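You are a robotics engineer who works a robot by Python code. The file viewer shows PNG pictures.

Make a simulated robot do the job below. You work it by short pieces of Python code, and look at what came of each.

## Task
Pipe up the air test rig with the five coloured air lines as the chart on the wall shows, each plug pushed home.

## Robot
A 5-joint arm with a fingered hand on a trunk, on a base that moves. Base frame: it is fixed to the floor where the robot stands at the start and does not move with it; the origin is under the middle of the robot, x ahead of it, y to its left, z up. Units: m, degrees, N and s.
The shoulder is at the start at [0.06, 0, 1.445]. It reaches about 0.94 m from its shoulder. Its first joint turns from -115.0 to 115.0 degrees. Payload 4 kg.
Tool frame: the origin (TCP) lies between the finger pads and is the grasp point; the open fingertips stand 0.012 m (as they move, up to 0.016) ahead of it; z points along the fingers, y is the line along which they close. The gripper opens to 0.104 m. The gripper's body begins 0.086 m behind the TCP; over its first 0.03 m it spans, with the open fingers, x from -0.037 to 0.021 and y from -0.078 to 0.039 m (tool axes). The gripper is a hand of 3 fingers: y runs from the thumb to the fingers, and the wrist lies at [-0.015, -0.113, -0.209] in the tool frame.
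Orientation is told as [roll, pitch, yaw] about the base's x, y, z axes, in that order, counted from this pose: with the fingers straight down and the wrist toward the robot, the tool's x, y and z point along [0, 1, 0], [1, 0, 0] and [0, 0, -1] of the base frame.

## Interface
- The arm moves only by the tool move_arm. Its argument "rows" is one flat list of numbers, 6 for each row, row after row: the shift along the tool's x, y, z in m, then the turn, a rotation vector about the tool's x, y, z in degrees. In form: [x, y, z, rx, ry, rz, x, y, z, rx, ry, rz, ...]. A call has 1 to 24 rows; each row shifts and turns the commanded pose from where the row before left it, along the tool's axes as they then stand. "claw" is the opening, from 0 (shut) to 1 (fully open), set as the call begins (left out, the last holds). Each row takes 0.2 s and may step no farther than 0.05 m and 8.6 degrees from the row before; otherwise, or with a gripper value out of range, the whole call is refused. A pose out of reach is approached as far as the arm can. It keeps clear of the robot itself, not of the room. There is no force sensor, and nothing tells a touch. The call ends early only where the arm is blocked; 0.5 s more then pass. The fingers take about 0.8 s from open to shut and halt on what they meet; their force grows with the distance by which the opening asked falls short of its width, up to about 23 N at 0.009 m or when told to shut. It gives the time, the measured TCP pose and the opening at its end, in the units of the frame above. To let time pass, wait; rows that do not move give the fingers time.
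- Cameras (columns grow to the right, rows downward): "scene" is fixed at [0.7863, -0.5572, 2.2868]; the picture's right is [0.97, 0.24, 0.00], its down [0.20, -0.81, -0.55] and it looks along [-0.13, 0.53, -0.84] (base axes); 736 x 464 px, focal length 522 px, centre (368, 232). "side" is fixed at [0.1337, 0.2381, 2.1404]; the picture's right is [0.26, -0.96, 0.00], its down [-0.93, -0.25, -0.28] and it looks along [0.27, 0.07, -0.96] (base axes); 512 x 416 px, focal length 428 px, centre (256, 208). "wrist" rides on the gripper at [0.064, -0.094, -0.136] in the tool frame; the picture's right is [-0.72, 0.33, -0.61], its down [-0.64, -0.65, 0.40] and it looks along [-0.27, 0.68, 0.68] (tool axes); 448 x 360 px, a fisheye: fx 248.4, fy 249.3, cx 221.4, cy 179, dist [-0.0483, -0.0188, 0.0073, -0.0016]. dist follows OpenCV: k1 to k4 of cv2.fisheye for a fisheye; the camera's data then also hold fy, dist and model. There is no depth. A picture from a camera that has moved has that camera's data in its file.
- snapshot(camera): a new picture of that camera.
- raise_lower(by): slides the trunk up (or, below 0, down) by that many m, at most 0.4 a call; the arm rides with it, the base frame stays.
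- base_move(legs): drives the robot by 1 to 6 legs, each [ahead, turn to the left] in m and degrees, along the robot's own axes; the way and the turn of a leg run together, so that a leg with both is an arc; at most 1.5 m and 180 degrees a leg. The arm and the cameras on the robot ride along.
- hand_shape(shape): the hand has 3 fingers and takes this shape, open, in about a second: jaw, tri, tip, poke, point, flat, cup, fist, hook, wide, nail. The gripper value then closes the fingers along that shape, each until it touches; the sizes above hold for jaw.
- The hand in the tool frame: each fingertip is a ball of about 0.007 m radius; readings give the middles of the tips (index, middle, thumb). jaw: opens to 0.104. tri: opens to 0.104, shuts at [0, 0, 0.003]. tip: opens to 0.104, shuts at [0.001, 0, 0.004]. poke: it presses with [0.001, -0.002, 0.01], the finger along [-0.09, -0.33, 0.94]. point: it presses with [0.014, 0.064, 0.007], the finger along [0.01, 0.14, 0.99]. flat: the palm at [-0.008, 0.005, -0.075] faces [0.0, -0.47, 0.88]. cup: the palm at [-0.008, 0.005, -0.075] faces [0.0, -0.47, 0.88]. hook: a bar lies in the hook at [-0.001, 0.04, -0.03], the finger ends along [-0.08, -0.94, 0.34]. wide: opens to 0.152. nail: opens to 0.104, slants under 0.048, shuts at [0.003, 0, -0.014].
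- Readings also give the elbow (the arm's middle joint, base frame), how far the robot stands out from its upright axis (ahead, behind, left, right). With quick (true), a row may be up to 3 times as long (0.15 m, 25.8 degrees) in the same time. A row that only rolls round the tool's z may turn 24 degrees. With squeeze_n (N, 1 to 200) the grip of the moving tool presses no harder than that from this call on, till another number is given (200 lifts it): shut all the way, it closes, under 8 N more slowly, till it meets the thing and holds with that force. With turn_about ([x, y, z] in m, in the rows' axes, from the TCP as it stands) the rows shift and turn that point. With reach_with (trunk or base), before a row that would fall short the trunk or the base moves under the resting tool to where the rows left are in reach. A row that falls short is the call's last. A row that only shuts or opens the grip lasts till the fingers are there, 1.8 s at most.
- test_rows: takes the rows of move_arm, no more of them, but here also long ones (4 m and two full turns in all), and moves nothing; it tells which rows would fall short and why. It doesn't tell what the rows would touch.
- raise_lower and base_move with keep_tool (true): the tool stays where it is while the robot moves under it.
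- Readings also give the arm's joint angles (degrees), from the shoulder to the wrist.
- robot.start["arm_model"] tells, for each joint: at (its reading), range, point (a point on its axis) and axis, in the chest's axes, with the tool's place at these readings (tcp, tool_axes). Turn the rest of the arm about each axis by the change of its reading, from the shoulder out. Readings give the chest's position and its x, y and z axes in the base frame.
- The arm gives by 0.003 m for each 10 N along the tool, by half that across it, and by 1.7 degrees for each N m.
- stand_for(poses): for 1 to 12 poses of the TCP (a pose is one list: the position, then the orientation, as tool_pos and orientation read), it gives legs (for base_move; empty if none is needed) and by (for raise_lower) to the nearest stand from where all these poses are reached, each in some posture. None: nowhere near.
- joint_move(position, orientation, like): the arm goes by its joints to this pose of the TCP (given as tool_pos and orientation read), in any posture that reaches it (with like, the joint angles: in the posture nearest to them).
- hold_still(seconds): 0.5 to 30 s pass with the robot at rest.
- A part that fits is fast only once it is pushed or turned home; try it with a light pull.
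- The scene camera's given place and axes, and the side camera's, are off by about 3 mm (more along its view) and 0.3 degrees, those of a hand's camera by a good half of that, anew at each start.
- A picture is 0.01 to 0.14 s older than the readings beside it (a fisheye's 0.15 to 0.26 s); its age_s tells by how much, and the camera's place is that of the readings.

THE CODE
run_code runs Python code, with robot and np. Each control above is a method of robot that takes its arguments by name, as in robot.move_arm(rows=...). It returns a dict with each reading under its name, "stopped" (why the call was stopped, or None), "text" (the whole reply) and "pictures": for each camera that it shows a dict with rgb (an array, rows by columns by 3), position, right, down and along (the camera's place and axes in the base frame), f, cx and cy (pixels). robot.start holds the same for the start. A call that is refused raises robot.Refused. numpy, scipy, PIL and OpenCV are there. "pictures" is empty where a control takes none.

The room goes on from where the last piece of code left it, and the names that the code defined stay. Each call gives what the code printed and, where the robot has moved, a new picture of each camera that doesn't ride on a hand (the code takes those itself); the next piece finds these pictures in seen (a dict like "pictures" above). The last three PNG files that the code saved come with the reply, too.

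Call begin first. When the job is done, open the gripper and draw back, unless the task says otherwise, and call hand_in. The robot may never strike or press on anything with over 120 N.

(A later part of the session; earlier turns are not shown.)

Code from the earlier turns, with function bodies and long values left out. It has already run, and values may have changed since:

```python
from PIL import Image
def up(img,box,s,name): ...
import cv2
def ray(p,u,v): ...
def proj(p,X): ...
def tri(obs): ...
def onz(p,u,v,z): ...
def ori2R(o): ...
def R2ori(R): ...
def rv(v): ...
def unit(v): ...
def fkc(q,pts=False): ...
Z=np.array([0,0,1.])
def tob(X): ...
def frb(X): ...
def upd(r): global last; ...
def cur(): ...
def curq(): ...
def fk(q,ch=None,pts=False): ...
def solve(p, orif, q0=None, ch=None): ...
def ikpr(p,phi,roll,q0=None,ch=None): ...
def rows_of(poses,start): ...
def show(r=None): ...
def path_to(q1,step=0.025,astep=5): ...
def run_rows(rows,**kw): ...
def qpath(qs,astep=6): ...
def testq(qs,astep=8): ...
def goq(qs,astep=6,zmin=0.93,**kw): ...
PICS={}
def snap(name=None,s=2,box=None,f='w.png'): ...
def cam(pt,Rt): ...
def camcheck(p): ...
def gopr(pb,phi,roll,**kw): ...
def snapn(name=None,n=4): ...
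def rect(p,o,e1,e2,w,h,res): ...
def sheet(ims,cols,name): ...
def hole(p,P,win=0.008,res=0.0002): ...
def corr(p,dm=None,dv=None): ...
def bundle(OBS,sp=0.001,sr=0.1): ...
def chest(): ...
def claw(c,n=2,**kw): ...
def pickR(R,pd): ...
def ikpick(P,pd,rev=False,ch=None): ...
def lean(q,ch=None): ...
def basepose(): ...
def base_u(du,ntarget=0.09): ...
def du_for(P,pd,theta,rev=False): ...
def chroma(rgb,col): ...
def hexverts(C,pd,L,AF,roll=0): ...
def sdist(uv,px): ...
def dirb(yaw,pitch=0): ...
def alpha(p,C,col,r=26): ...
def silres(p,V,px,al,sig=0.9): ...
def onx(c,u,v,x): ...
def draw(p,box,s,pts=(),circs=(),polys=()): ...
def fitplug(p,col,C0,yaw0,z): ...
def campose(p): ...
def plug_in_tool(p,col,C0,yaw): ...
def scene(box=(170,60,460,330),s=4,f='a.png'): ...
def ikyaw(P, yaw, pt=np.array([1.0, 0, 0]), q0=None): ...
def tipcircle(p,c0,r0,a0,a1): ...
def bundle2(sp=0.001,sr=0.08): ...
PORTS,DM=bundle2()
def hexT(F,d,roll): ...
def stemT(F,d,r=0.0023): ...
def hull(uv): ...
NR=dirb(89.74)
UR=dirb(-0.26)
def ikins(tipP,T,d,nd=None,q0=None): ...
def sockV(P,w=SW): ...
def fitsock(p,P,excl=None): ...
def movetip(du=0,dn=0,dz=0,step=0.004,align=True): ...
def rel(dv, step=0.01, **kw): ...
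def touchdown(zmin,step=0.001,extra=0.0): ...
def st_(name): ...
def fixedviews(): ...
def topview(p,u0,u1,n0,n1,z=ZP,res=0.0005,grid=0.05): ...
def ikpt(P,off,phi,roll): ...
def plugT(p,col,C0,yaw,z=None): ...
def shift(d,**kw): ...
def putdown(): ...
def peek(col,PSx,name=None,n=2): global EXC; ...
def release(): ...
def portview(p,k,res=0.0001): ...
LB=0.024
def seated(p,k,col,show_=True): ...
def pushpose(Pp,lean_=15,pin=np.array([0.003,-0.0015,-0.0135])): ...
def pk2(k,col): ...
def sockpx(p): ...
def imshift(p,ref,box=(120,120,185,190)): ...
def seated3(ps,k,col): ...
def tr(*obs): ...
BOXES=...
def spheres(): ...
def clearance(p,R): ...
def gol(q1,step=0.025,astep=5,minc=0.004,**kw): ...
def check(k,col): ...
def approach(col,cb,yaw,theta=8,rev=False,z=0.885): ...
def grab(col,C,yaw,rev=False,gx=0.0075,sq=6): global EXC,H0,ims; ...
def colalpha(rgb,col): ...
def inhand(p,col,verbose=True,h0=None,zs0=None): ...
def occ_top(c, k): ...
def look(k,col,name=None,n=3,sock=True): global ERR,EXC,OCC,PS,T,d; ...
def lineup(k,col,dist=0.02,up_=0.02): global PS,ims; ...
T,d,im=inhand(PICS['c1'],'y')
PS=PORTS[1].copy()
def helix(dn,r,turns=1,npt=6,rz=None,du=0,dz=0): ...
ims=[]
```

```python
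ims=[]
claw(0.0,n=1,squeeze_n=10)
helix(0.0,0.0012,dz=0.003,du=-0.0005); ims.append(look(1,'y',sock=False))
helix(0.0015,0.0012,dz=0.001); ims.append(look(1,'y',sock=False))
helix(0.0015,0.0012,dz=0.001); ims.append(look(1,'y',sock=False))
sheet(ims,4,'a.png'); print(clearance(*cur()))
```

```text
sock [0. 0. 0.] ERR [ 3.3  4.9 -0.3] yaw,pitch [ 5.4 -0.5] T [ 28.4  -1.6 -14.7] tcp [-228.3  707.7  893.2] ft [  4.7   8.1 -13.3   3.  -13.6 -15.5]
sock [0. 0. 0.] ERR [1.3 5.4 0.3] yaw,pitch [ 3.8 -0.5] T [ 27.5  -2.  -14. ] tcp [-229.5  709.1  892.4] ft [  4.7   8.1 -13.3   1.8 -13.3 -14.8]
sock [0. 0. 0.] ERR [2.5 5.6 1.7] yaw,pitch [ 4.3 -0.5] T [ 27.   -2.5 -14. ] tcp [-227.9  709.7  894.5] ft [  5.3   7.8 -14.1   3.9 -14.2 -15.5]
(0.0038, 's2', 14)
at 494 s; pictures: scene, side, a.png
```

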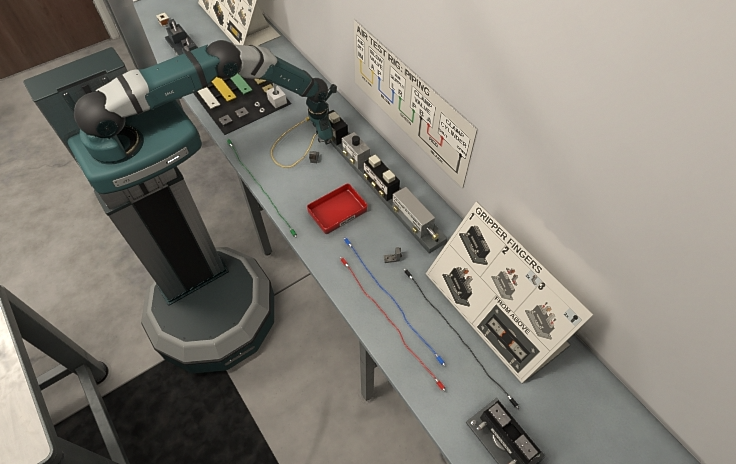

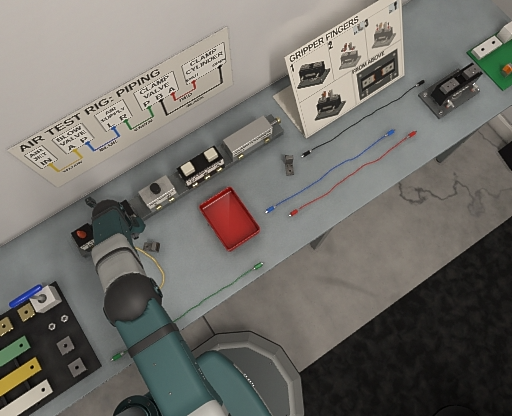

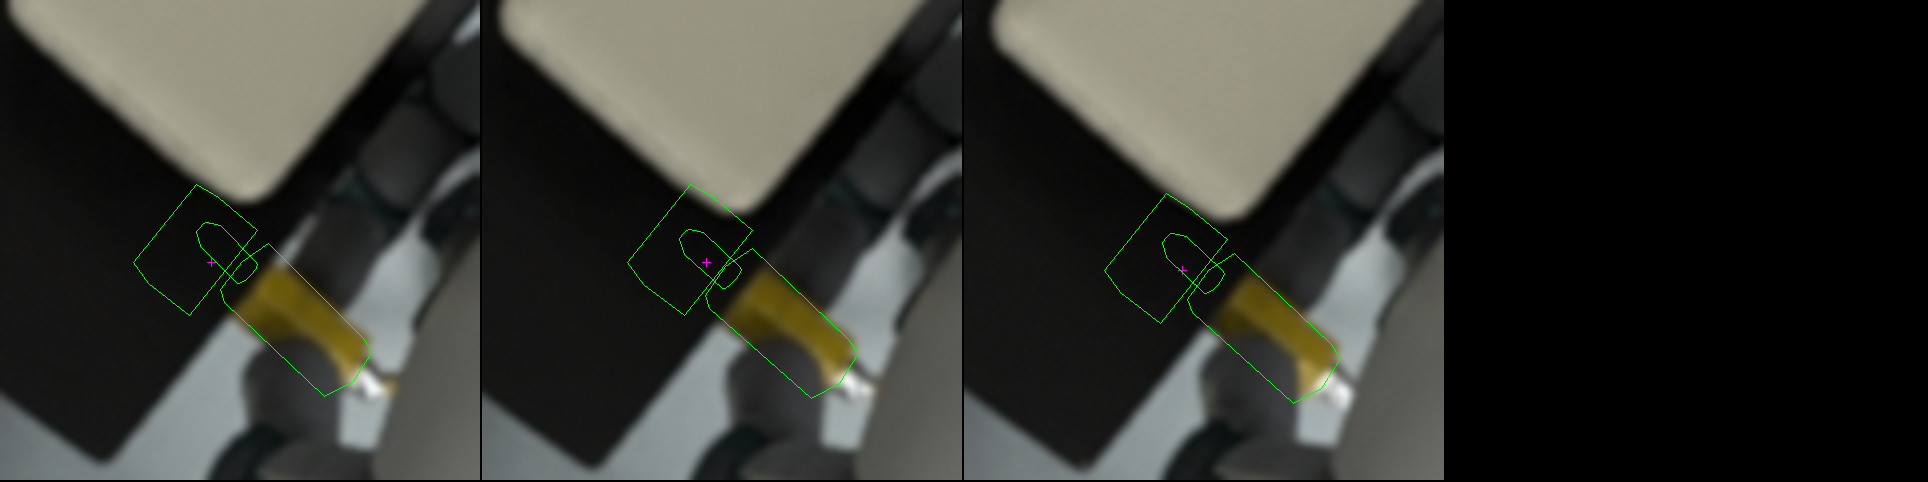

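```python
movetip(0,-0.003,-0.002,align=False)
release()
def rear(k,col,lean_=10,back=0.005):
    global d,T,ims
    u=tob(PORTS[k])[0]
    q,_,_=pushpose(PORTS[k]-NR*0.05+0.012*UR+0.035*Z,lean_); gol(q,step=0.015); upd(robot.hold_still(seconds=0.5))
    p=snapn('s4'); Cc,pd,Ps=seated(p,k,col); t,R=campose(p); OFFS=t-fk(curq())[0]; ims=[cv2.resize(portview(p,k),(440,440))]
    Pf=Cc-pd*(LB/2+back)-OFFS
    q,d,T=pushpose(Pf,lean_); R=fk(q)[1]
    gol(pushpose(Pf-0.025*R[:,2],lean_)[0],step=0.012); gol(pushpose(Pf,lean_)[0],step=0.008); upd(robot.hold_still(seconds=0.5))
    Cc,pd,Ps=pk2(k,col); t,R=campose(PICS['pp']); e=Cc-pd*(LB/2+back)-(t+R@T); e[2]=PORTS[k][2]-0.5*((t+R@T)[2]+(cur()[0]+cur()[1]@T)[2]); print('pin err',tob(e)); assert np.linalg.norm(e)<0.005
    movetip(e@UR,e@NR,e[2],align=False); pk2(k,col)
rear(1,'y'); sheet(ims,4,'a.png')
```

```text
clear (0.0257, 'br1', 15) t 499.6 stop None tcp(b) [-0.219   0.682   0.9265] ori [12.0, 35.9, -33.5] open 0.0234 q [-87.   66.1  84.6  19.3  87.3] base [-0.2696  0.0908] -40.5 chestz 1.348
gap 4.7 lat -0.4 yaw -0.7 sock [ 1.1787  0.1727 16.583 ]
clear (0.0208, 'br1', 15) t 500.9 stop None tcp(b) [-0.2173  0.6933  0.9114] ori [11.6, 36.0, -33.6] open 0.0234 q [-86.9  69.8  79.5  20.9  87.1] base [-0.2696  0.0908] -40.5 chestz 1.348
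clear (0.0169, 's2', 14) t 502.0 stop None tcp(b) [-0.231   0.6968  0.8918] ori [11.8, 36.1, -33.4] open 0.0234 q [-88.3  73.   76.4  20.7  88.5] base [-0.2696  0.0908] -40.5 chestz 1.348
gap 3.9 lat 0.0 yaw -0.1 sock [ 0.4444 -0.2108 16.1961]
   ft [  3.3  19.  -14.2   2.7 -20.6 -14.8] 0.0234 tcp [-230.7808  697.3005  891.3885] None
pin err [ 0.     -0.0006  0.0008]
gap 3.9 lat -0.3 yaw -0.4 sock [ 0.0231  0.7039 15.6527]
   ft [  3.3  19.  -14.2   2.7 -20.6 -14.8] 0.0234 tcp [-231.047   696.779   892.6932] None
at 504 s; pictures: scene, side, a.png
```

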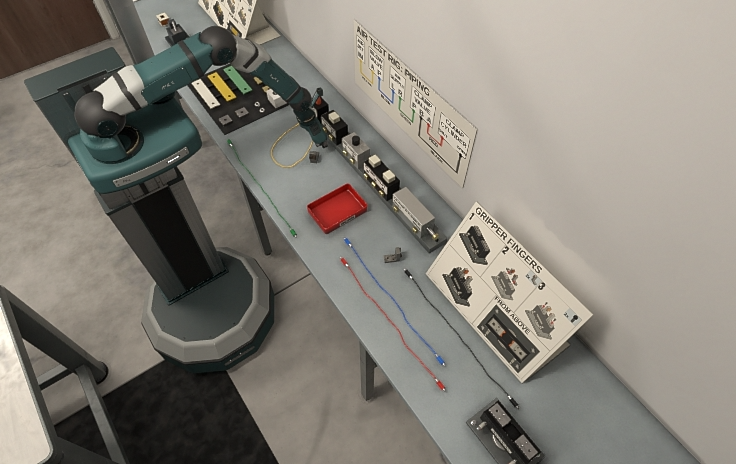

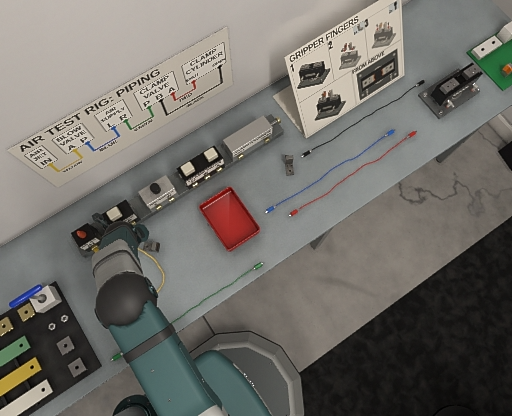

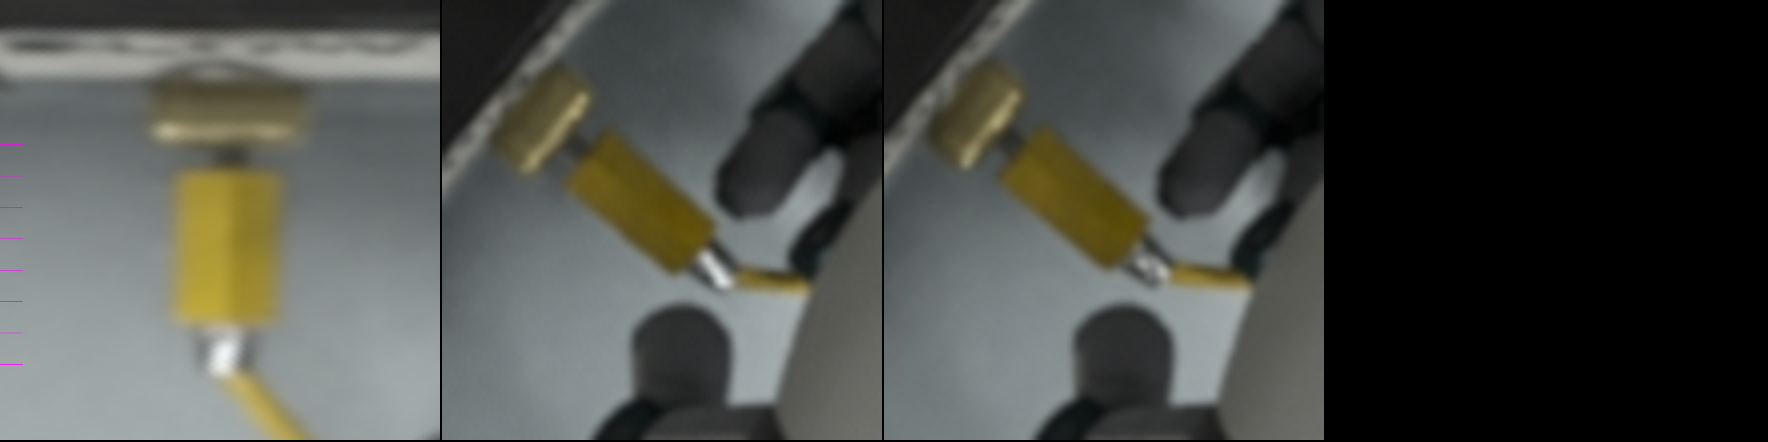

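```python
ims=[]
claw(0.0,n=1,squeeze_n=10); upd(robot.hold_still(seconds=0.5)); pk2(1,'y')
for i in range(3):
    movetip(0,0.002,0.0007,align=False); pk2(1,'y')
sheet(ims,4,'a.png')
```

```text
gap 3.8 lat -0.5 yaw -0.7 sock [-0.0993  0.8223 15.9078]
   ft [  3.7   6.1 -13.5   2.7 -12.2 -15. ] 0.003 tcp [-230.7758  696.5703  892.7779] None
gap 4.1 lat -0.5 yaw -0.7 sock [ 0.0972  0.5105 16.2409]
   ft [  4.1   6.7 -12.8   2.4 -10.9 -15.4] 0.0009 tcp [-229.8924  696.77    893.5978] None
gap 3.8 lat -0.7 yaw -1.3 sock [ 0.797  0.287 15.942]
   ft [  4.1   6.7 -12.8   2.4 -10.9 -15.4] 0.0004 tcp [-229.8751  696.5142  893.1498] None
gap 3.5 lat -0.7 yaw -1.6 sock [ 0.5232 -1.1043 16.5405]
   ft [  4.1   6.7 -12.8   2.4 -10.9 -15.4] 0.0004 tcp [-230.2343  695.6517  893.6618] None
at 509 s; pictures: scene, side, a.png
```

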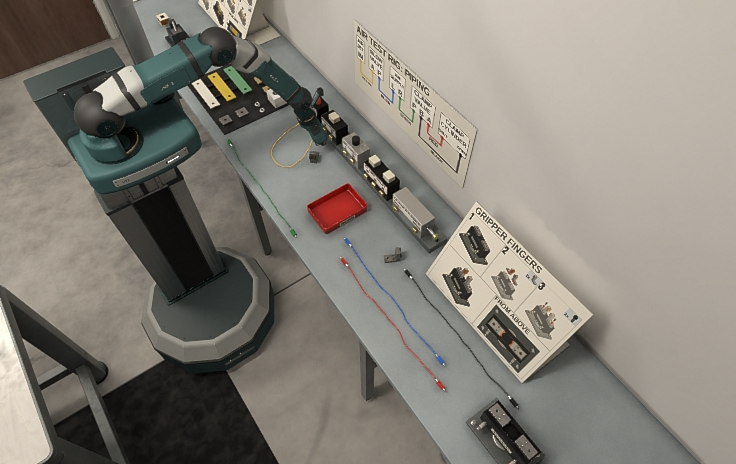

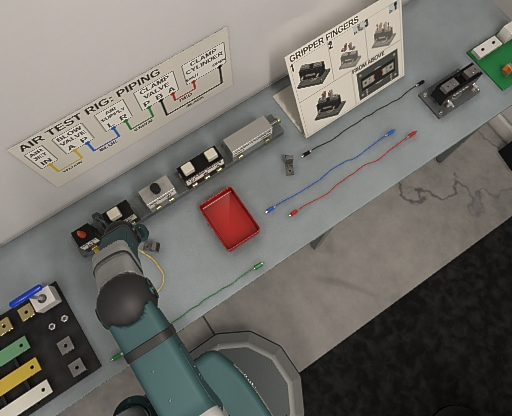

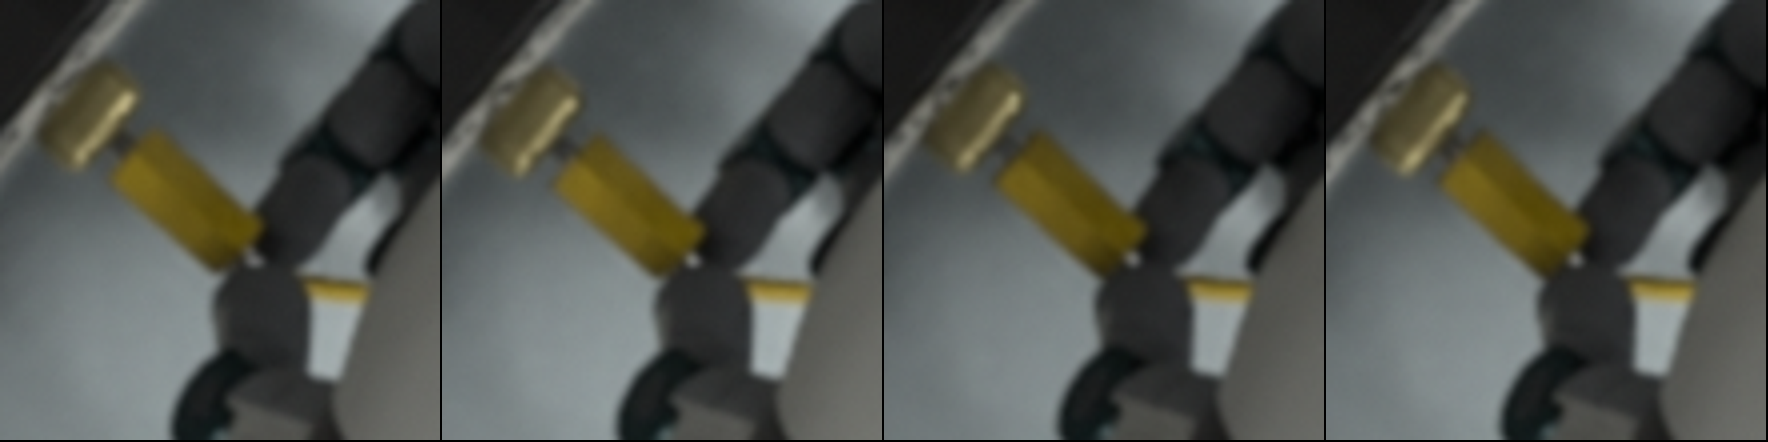

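```python
ims=[]
show()
movetip(0,0.0,0.002,align=False); pk2(1,'y')
movetip(0,0.0,-0.003,align=False); pk2(1,'y')
movetip(0,0.001,0.003,align=False); pk2(1,'y')
helix(0.001,0.0012,rz=0.002); pk2(1,'y')
sheet(ims,4,'a.png')
```

```text
t 509.1 stop None tcp(b) [-0.2308  0.6975  0.8931] ori [11.7, 36.3, -33.8] open 0.0004 q [-88.3  73.   76.2  21.1  88.7] base [-0.2696  0.0908] -40.5 chestz 1.3479
gap 1.1 lat -0.4 yaw -1.8 sock [ 1.186   1.3049 16.3992]
   ft [  4.1   6.7 -12.8   2.4 -10.9 -15.4] 0.0003 tcp [-229.1682  699.4462  894.3525] None
gap 0.8 lat -0.5 yaw -0.7 sock [ 0.8661  0.7297 16.3033]
   ft [  4.1   6.7 -12.8   2.4 -10.9 -15.4] 0.0004 tcp [-229.1073  699.345   891.8538] None
gap 0.9 lat -0.6 yaw -1.4 sock [ 0.8394  0.1951 16.7211]
   ft [  4.1   6.7 -12.8   2.3 -11.  -15.2] 0.0003 tcp [-229.5241  698.7185  895.8069] None
gap 1.0 lat -0.5 yaw -0.7 sock [ 0.8159  0.3162 16.8029]
   ft [  4.1   6.7 -12.8   2.6 -10.3 -15.2] 0.0007 tcp [-229.704   698.8973  895.4592] None
at 514 s; pictures: scene, side, a.png
```

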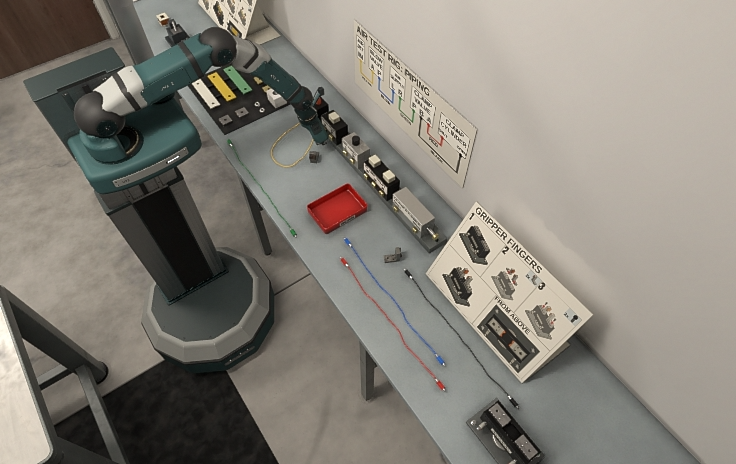

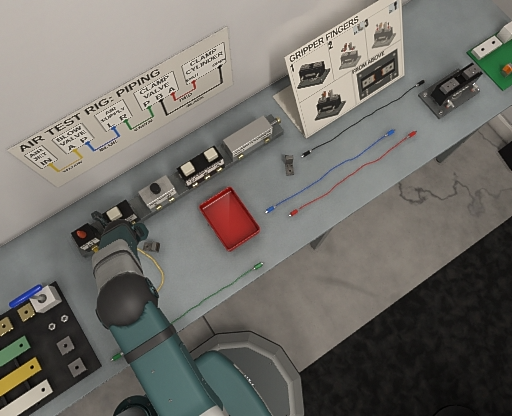

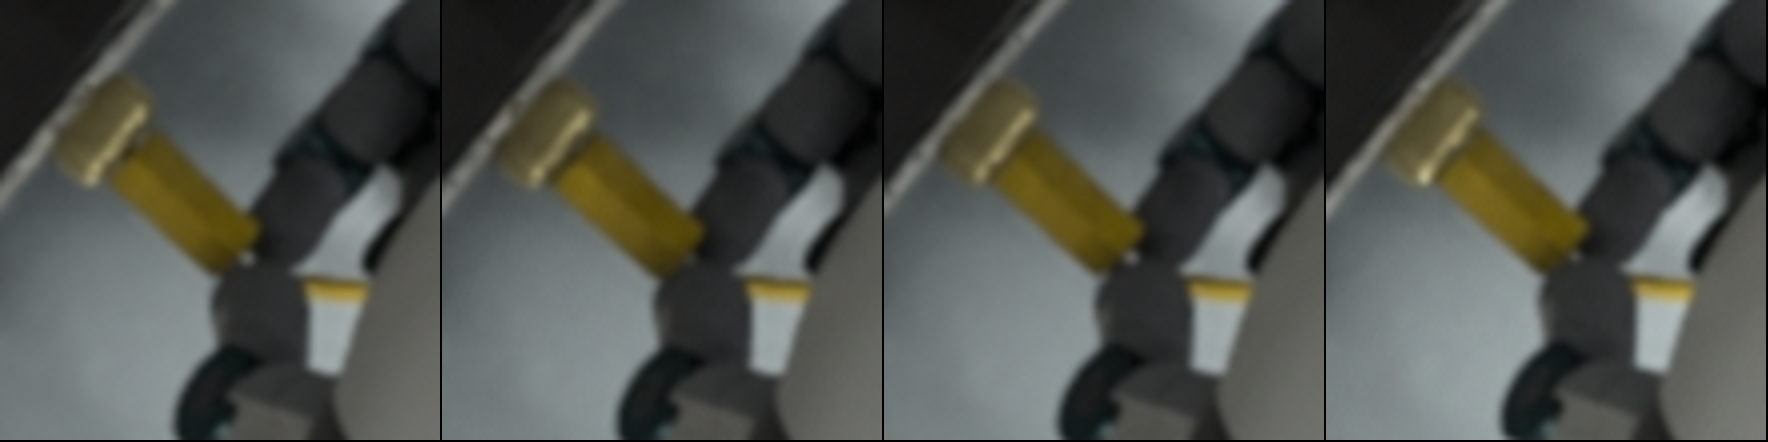

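```python
ims=[]
movetip(0,-0.0055,-0.0025,align=False); pk2(1,'y')
movetip(0,-0.003,0,align=False); pk2(1,'y')
movetip(0,0.0025,0,align=False)
release()
a=check(1,'y'); a0=portview(PICS['chk0'],0)
sheet(ims,2,'a.png'); sheet([a0,a],2,'b.png')
```

```text
gap 0.4 lat -0.4 yaw -1.3 sock [ 0.7768  1.6652 16.4086]
   ft [  4.1   6.7 -12.8   2.6 -10.3 -15.2] 0.0006 tcp [-229.7379  700.0237  893.8368] None
gap 1.0 lat -0.6 yaw -2.1 sock [ 0.2626  1.2735 16.3333]
   ft [  7.6   6.2 -12.1   4.  -10.5 -14.9] 0.0 tcp [-230.3807  697.0734  894.7894] None
clear (0.0325, 'br1', 13) t 522.5 stop None tcp(b) [-0.2149  0.6665  0.9506] ori [-0.5, 36.9, -40.3] open 0.0235 q [-86.6  65.1  79.5  35.4  86.3] base [-0.2696  0.0908] -40.5 chestz 1.3476
gap -0.3 lat -0.6 yaw -2.7 sock [ 2.0415  0.7472 19.2336]
at 523 s; pictures: scene, side, a.png, b.png
```

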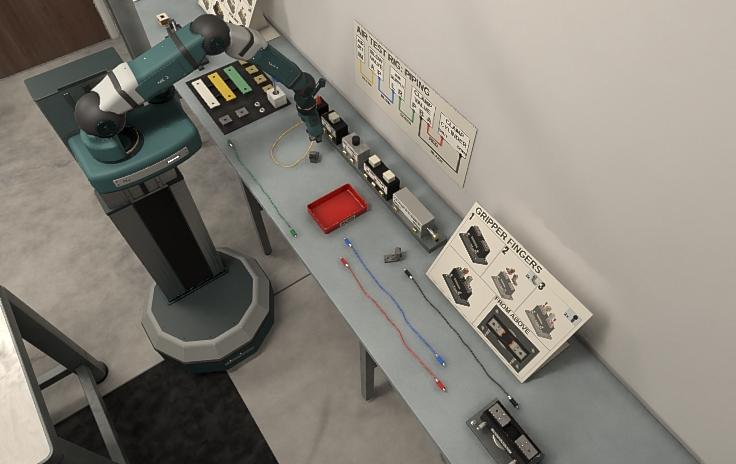

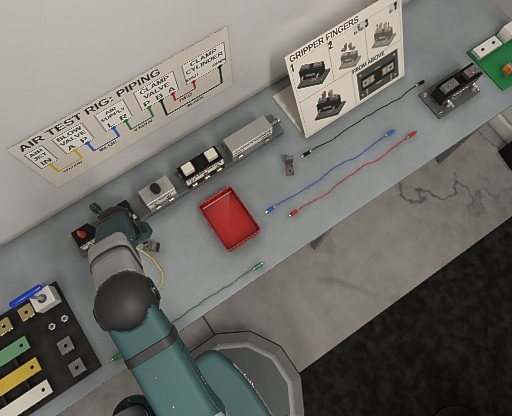

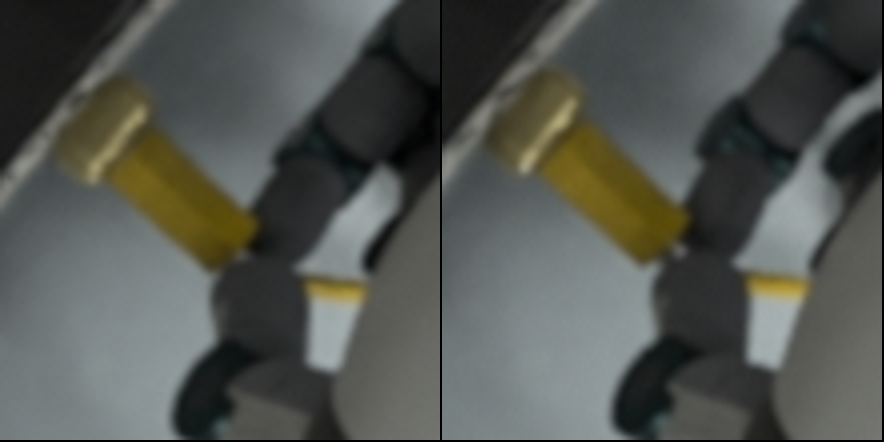

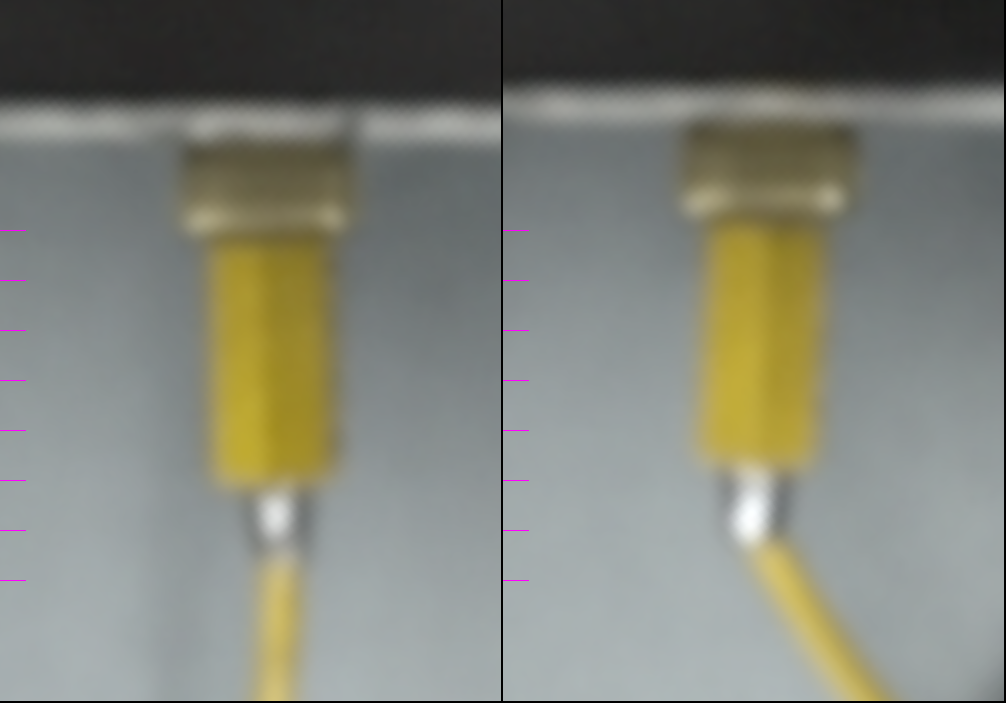

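```python
gopr([-0.215,0.56,1.02],180,86)
print(BOXES)
P=frb([0.192,0.55,0.885]); du=du_for(P,dirb(180),8,False); print(du)
base_u(du)
sc,sd=fixedviews()
Image.fromarray(topview(sc,-0.5,0.95,0.36,0.82,res=0.0008)).save('a.png')
```

```text
clear (0.0498, 'br1', 13) t 524.7 stop None tcp(b) [-0.215   0.5629  1.0221] ori [-0.8, 36.9, -41.2] open 0.0235 q [-85.8  44.8 109.1  26.3  86.2] base [-0.2696  0.0908] -40.4 chestz 1.3476
{'jet': (-0.335, -0.28, 0.74, 0.795, 0.85, 0.954), 'blow': (-0.248, -0.156, 0.74, 0.795, 0.85, 0.954), 'sup': (-0.114, -0.02, 0.74, 0.795, 0.85, 0.956), 'cv': (0.014, 0.153, 0.739, 0.795, 0.85, 0.954), 'cyl': (0.182, 0.33, 0.739, 0.795, 0.85, 0.956), 'plate': (-0.355, 0.38, 0.734, 0.8, 0.85, 0.882), 'tops': (-0.32, 0.15, 0.752, 0.785, 0.95, 0.992), 'br1': (-0.175, -0.146, 0.628, 0.657, 0.85, 0.898), 'br1f': (-0.2, -0.16, 0.64, 0.68, 0.85, 0.86), 'br2': (0.315, 0.345, 0.635, 0.665, 0.85, 0.903), 'br2f': (0.3, 0.335, 0.6, 0.645, 0.85, 0.86), 'tray': (0.01, 0.131, 0.507, 0.678, 0.85, 0.886), 'T': (-0.548, -0.452, 0.68, 0.7, 0.85, 0.997), 'blk': (-0.52, -0.468, 0.662, 0.72, 0.85, 0.905), 'mat': (-0.8, -0.462, 0.44, 0.73, 0.85, 0.875), 'wall': (-2, 2, 0.912, 1.2, 0, 3), 'sign1': (0.428, 0.85, 0.682, 0.9, 0.85, 0.9), 'sign2': (0.428, 0.85, 0.712, 0.9, 0.85, 0.96), 'sign3': (0.428, 0.85, 0.748, 0.9, 0.85, 1.02), 'sign4': (0.428, 0.85, 0.783, 0.9, 0.85, 1.11), 'fix': (0.83, 1.05, 0.49, 0.6, 0.85, 0.93), 's0': (np.float64(-0.31527057774815825), np.float64(-0.29927057774815824), np.float64(0.7311230626281542), np.float64(0.7411230626281542), np.float64(0.8964728988187735), np.float64(0.9124728988187735)), 's1': (np.float64(-0.23213659311149745), np.float64(-0.21613659311149744), np.float64(0.7307371857306999), np.float64(0.7407371857306999), np.float64(0.8964728988187735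), np.float64(0.9124728988187735)), 's2': (np.float64(-0.18815747497426347), np.float64(-0.17215747497426345), np.float64(0.7305330510951025), np.float64(0.7405330510951025), np.float64(0.8964728988187735), np.float64(0.9124728988187735)), 's3': (np.float64(-0.096919630374458), np.float64(-0.08091963037445801), np.float64(0.7301095591073375), np.float64(0.7401095591073376), np.float64(0.8964728988187735), np.float64(0.9124728988187735)), 's4': (np.float64(-0.05276235949798925), np.float64(-0.03676235949798925), np.float64(0.7299045975532833), np.float64(0.7399045975532833), np.float64(0.8964728988187735), np.float64(0.9124728988187735)), 's5': (np.float64(0.0312883034253876), np.float64(0.0472883034253876), np.float64(0.729514465777697), np.float64(0.739514465777697), np.float64(0.8964728988187735), np.float64(0.9124728988187735)), 's6': (np.float64(0.0755297379064308), np.float64(0.09152973790643082), np.float64(0.7293091135676342), np.float64(0.7393091135676342), np.float64(0.8964728988187735), np.float64(0.9124728988187735)), 's7': (np.float64(0.11956751637505711), np.float64(0.13556751637505712), np.float64(0.729104706652694), np.float64(0.739104706652694), np.float64(0.8964728988187735), np.float64(0.9124728988187735)), 's8': (np.float64(0.19771864643317183), np.float64(0.21371864643317184), np.float64(0.7287419583045766), np.float64(0.7387419583045766), np.float64(0.8964728988187735), np.float64(0.9124728988187735)), 's9': (np.float64(0.2978211634888904), np.float64(0.3138211634888904), np.float64(0.7282773198191527), np.float64(0.7382773198191527), np.float64(0.8964728988187735), np.float64(0.9124728988187735))}
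0.5120497932953857
t 528.2 stop None tcp(b) [0.296  0.5642 1.0223] ori [-0.7, 37.0, -41.0] open 0.0235 q [-85.9  44.7 109.3  26.3  86.3] base [0.2432 0.0867] -40.3 chestz 1.3478
at 528 s; pictures: scene, side, a.png
```

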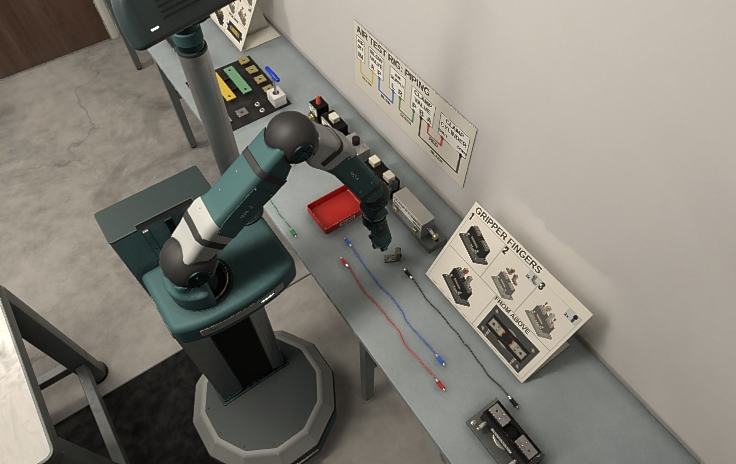

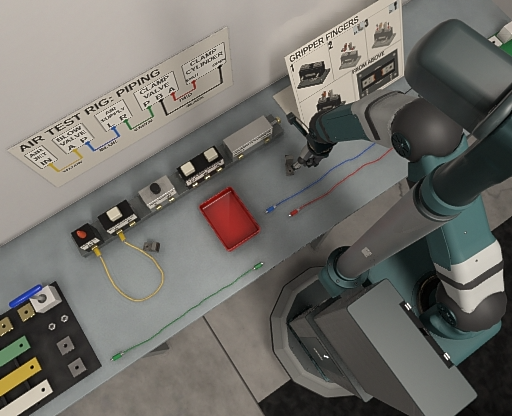

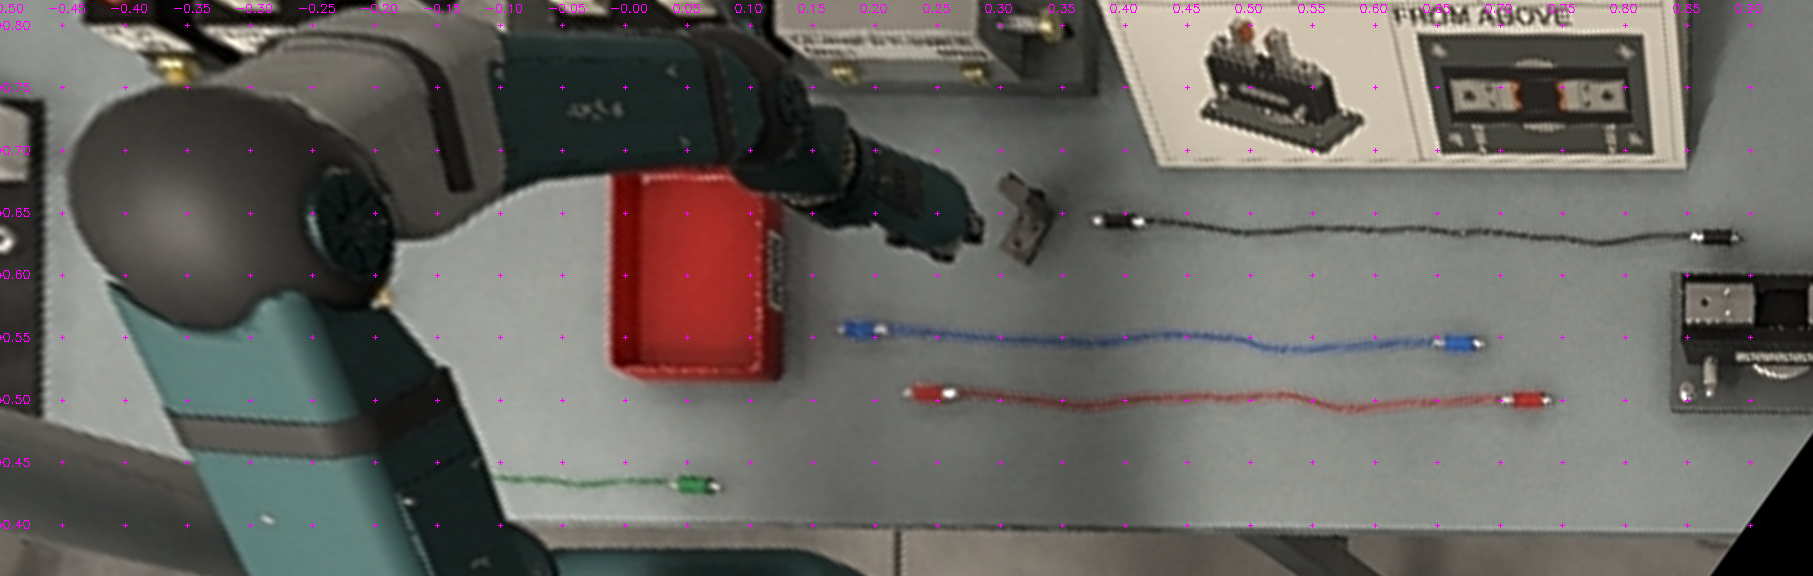

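```python
claw(0.25)
C,yaw=approach('b',[0.190,0.553],180,theta=8,rev=False)
```

```text
du -0.0030134785479403042
[-99.2942  54.1069 123.6774 -35.374   11.8755] 2.220446049250313e-14 7.211686447356478
clear (0.097, 'br2', 14) t 533.3 stop None tcp(b) [0.2038 0.5518 0.9537] ori [7.0, 0.0, 49.7] open 0.0249 q [-99.2  54.3 123.7 -36.   11.7] base [0.2432 0.0867] -40.3 chestz 1.3478
clear (0.0628, 'tray', 13) t 534.9 stop None tcp(b) [0.199  0.5537 0.8853] ori [7.4, 0.6, 49.8] open 0.0249 q [-99.6  66.2 115.6 -39.2  12.1] base [0.2432 0.0867] -40.3 chestz 1.3478
plug(b) [0.1924 0.5505 0.8565] yaw 175.6 cost 11.4 in tool [ 0.0027 -0.0039  0.0297] [0.989  0.0803 0.1251]
at 535 s; pictures: scene, side, w.png, a.png
```

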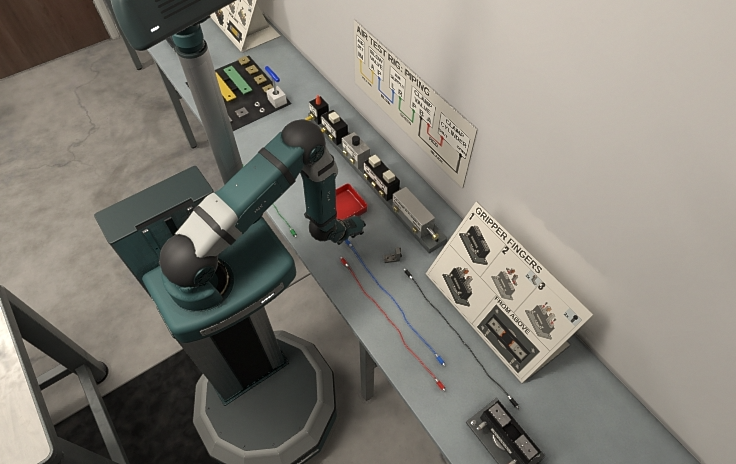

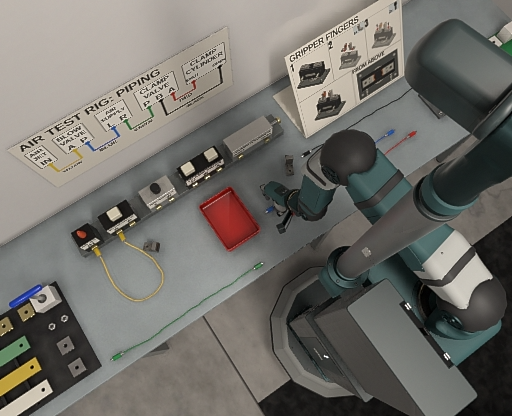

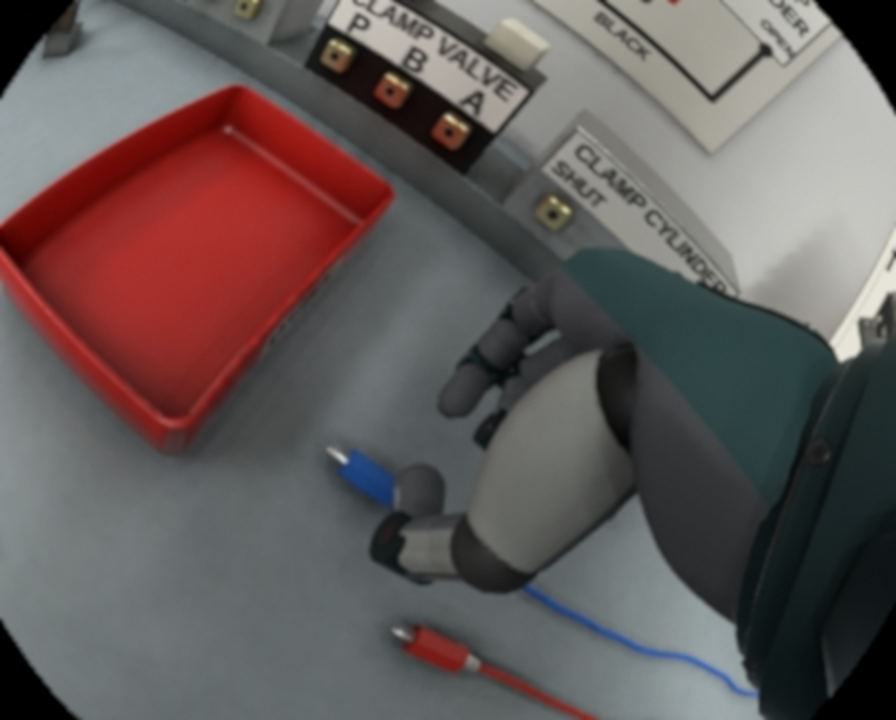

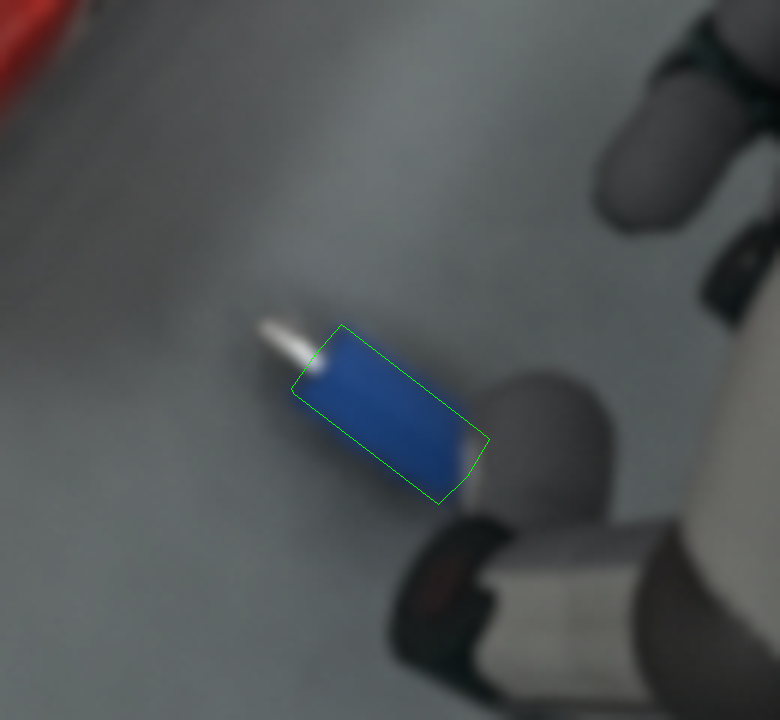

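```python
_sheet=sheet
def sheet(ims,cols,name):
    h,w=ims[0].shape[:2]; cols=max(1,min(cols,1900//(w+2)))
    if cols==3 and len(ims)==4: cols=2
    _sheet(ims,cols,name)
grab('b',C,yaw,False)
```

```text
lean 10.836186043772045 q [-99.481   72.7334 111.7655 -42.8264  17.6458] 1.1102230246251565e-14
clear (0.0542, 'tray', 16) t 536.2 stop None tcp(b) [0.1973 0.551  0.8654] ori [11.0, 0.7, 45.1] open 0.0249 q [-99.5  70.2 113.7 -42.   17.9] base [0.2432 0.0867] -40.3 chestz 1.3478
clear (0.0541, 'tray', 16) t 537.1 stop None tcp(b) [0.1978 0.5507 0.8512] ori [10.8, 0.8, 45.2] open 0.0249 q [-99.5  72.7 111.7 -42.5  17.8] base [0.2432 0.0867] -40.3 chestz 1.3478
plug(b) [0.193  0.5507 0.8565] yaw 182.5 cost 17.8 in tool [ 0.0057 -0.0016 -0.0053] [ 0.9754 -0.1174  0.1865]
corr [ 0.0004 -0.0007  0.    ]
0.8464 [False False False]; 0.8451 [False False False]; 0.8444 [False False False]; 0.8431 [False False False]; 0.8434 [False False  True]; [[0.0016, 0.0205, -0.0144], [-0.0087, -0.0035, -0.0467], [0.0027, -0.02, -0.0151]]
gr2 0.0093 [[0.0032, 0.01, -0.0143], [-0.0087, -0.0026, -0.0512], [0.0031, -0.014, -0.0157]] 0.8431
gr3 0.0082 [[0.0036, 0.0098, -0.014], [-0.0095, -0.0036, -0.0586], [0.0029, -0.0143, -0.015]] 0.857
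gr4 0.0081 [[0.0036, 0.0098, -0.014], [-0.0091, -0.0021, -0.0579], [0.0029, -0.0143, -0.015]] 0.888
at 547 s; pictures: scene, side, a.png
```

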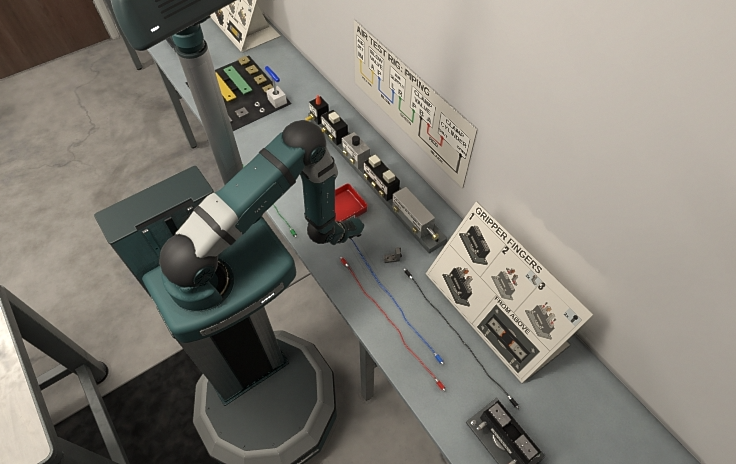

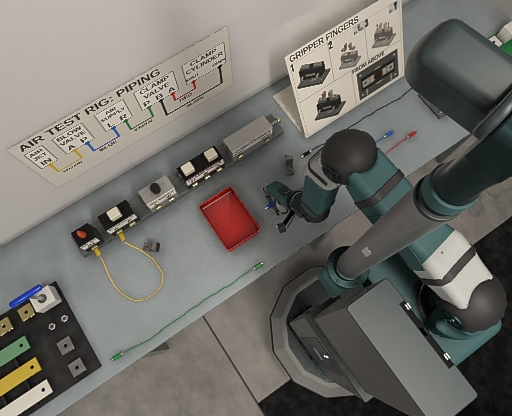

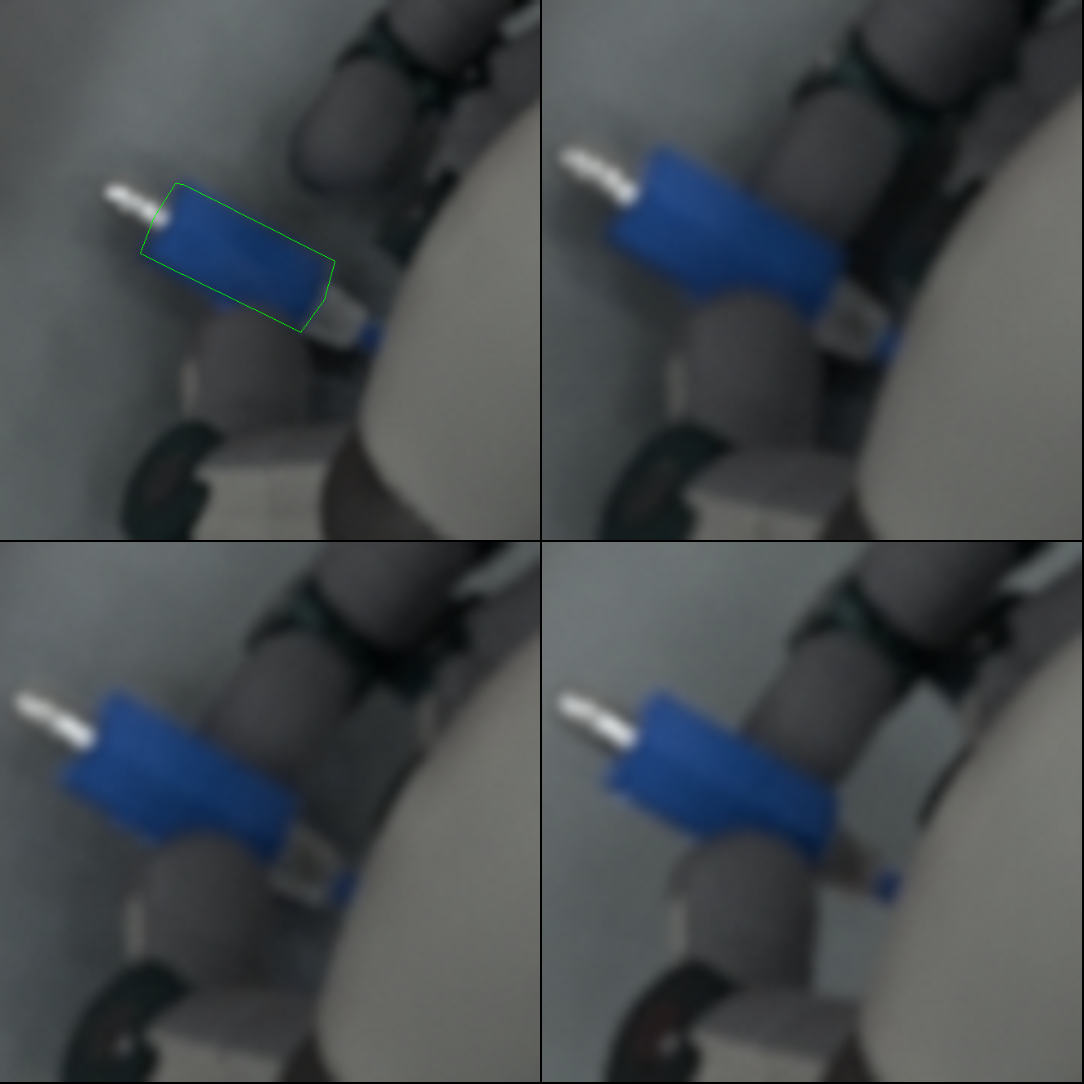

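```python
H0=0.15
T,d,im=inhand(snapn(),'b'); ims=[im]
shift(0.06*Z,step=0.02)
q,e=ikyaw(frb([0.16,0.535,0.99]),190); print(q,e); gol(q)
q,e=ikyaw(frb([0.13,0.49,1.0]),195); print(q,e); gol(q)
upd(robot.hold_still(seconds=0.5))
T,d,im=inhand(snapn(),'b'); ims.append(im); sheet(ims,2,'a.png')
```

```text
inhand x [ 0.0217 -0.0022 -0.0148 -0.0412  0.2237 25.6376] tip [ 0.032  -0.0034 -0.0083] h 0.150 cost 7.2
[-105.3574   52.8575   98.6618   28.4808    5.5209] 6.661338147750939e-13
clear (0.0949, 'tray', 13) t 551.2 stop None tcp(b) [0.1578 0.5353 0.9905] ori [0.1, 37.4, 60.0] open 0.0081 q [-105.6   53.1   98.3   28.7    5.4] base [0.2432 0.0867] -40.3 chestz 1.3478
[-110.7796   48.7296  106.323    24.9474    5.9432] 2.4480417692984702e-11
Traceback (most recent call last):
  File "code97", line 5, in <module>
    q,e=ikyaw(frb([0.13,0.49,1.0]),195); print(q,e); gol(q)
                                                     ~~~^^^
  File "code66", line 27, in gol
    assert t.startswith('every row'),t
           ~~~~~~~~~~~~^^^^^^^^^^^^^
AssertionError: would fall short: row 3 (row 3: the arm would meet the robot's body; short by 0.01 m and 1.0 degrees; the last pose is in reach with the trunk moved by 0.05 m; with reach_with the robot looks for a place from which the rows are in reach)
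fingertips at the last pose, as now bent (base frame): [[0.421, 0.306, 1.005], [0.44, 0.315, 1.048], [0.414, 0.288, 1.021]]
at 551 s; pictures: scene, side
```

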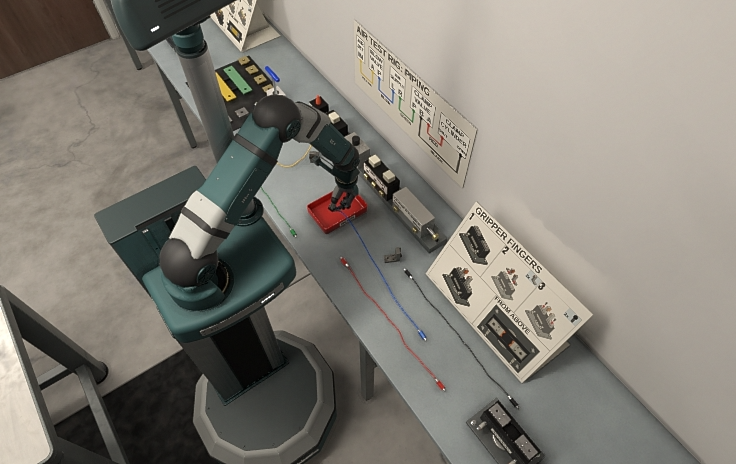

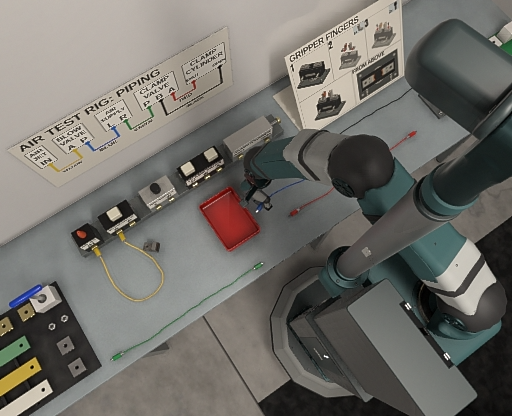

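```python
upd(robot.base_move(legs=[[-0.20,0]],keep_tool=True)); show()
q,e=ikyaw(frb([0.12,0.485,1.0]),195); print(q,e); gol(q)
upd(robot.hold_still(seconds=0.5))
T,d,im=inhand(snapn(),'b'); ims.append(im); sheet(ims,2,'a.png')
```

```text
t 555.6 stop None tcp(b) [0.1616 0.5363 0.9892] ori [0.1, 37.3, 60.4] open 0.0081 q [-81.9  51.8 101.4  26.7 -18.2] base [0.0466 0.0878] -39.8 chestz 1.3482
[-86.9053  45.6949 113.6762  20.629  -17.5183] 9.769962616701378e-13
clear (0.0983, 'tray', 13) t 556.6 stop None tcp(b) [0.1179 0.4846 1.0027] ori [0.0, 37.3, 64.5] open 0.0078 q [-87.   45.5 114.   20.4 -17.4] base [0.0468 0.0877] -39.8 chestz 1.3482
inhand x [ 0.0218 -0.0023 -0.0141 -0.0196  0.2066 25.8284] tip [ 0.0321 -0.0028 -0.0081] h 0.150 cost 14.7
at 557 s; pictures: scene, side, a.png
```

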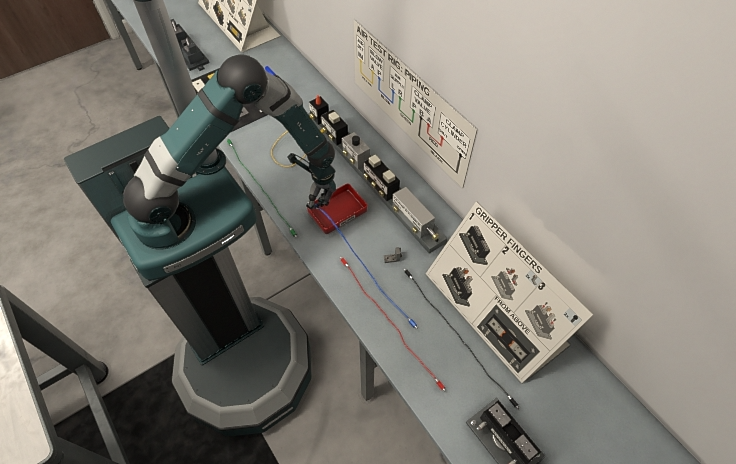

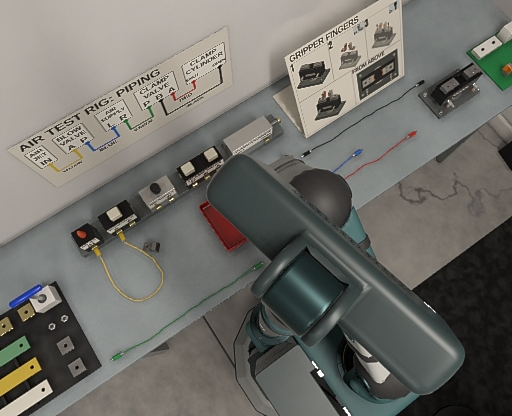

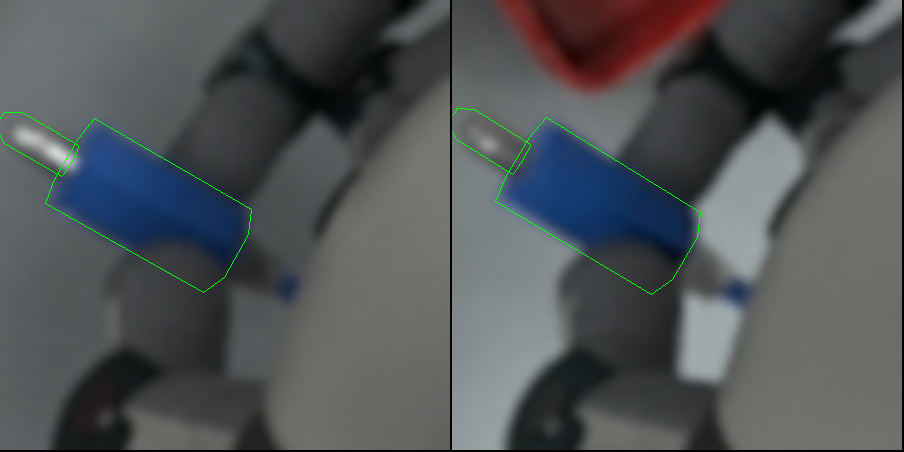

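```python
q,e=ikyaw(frb([0.10,0.505,1.04]),185); gol(q)
base_u(-0.27)
upd(robot.hold_still(seconds=0.5))
sc,sd=fixedviews()
Image.fromarray(topview(sc,-0.5,0.95,0.36,0.82,res=0.0008)).save('a.png')
```

```text
clear (0.1196, 'tray', 13) t 558.3 stop None tcp(b) [0.1011 0.5043 1.0393] ori [0.0, 37.4, 54.9] open 0.0078 q [-88.6  41.4 111.7  27.   -6.1] base [0.0468 0.0877] -39.8 chestz 1.3482
t 560.4 stop None tcp(b) [-0.1646  0.5037  1.0411] ori [0.1, 37.5, 53.9] open 0.0078 q [-88.6  41.5 111.5  27.1  -6.1] base [-0.2289  0.0863] -40.6 chestz 1.3478
at 561 s; pictures: scene, side, a.png
```

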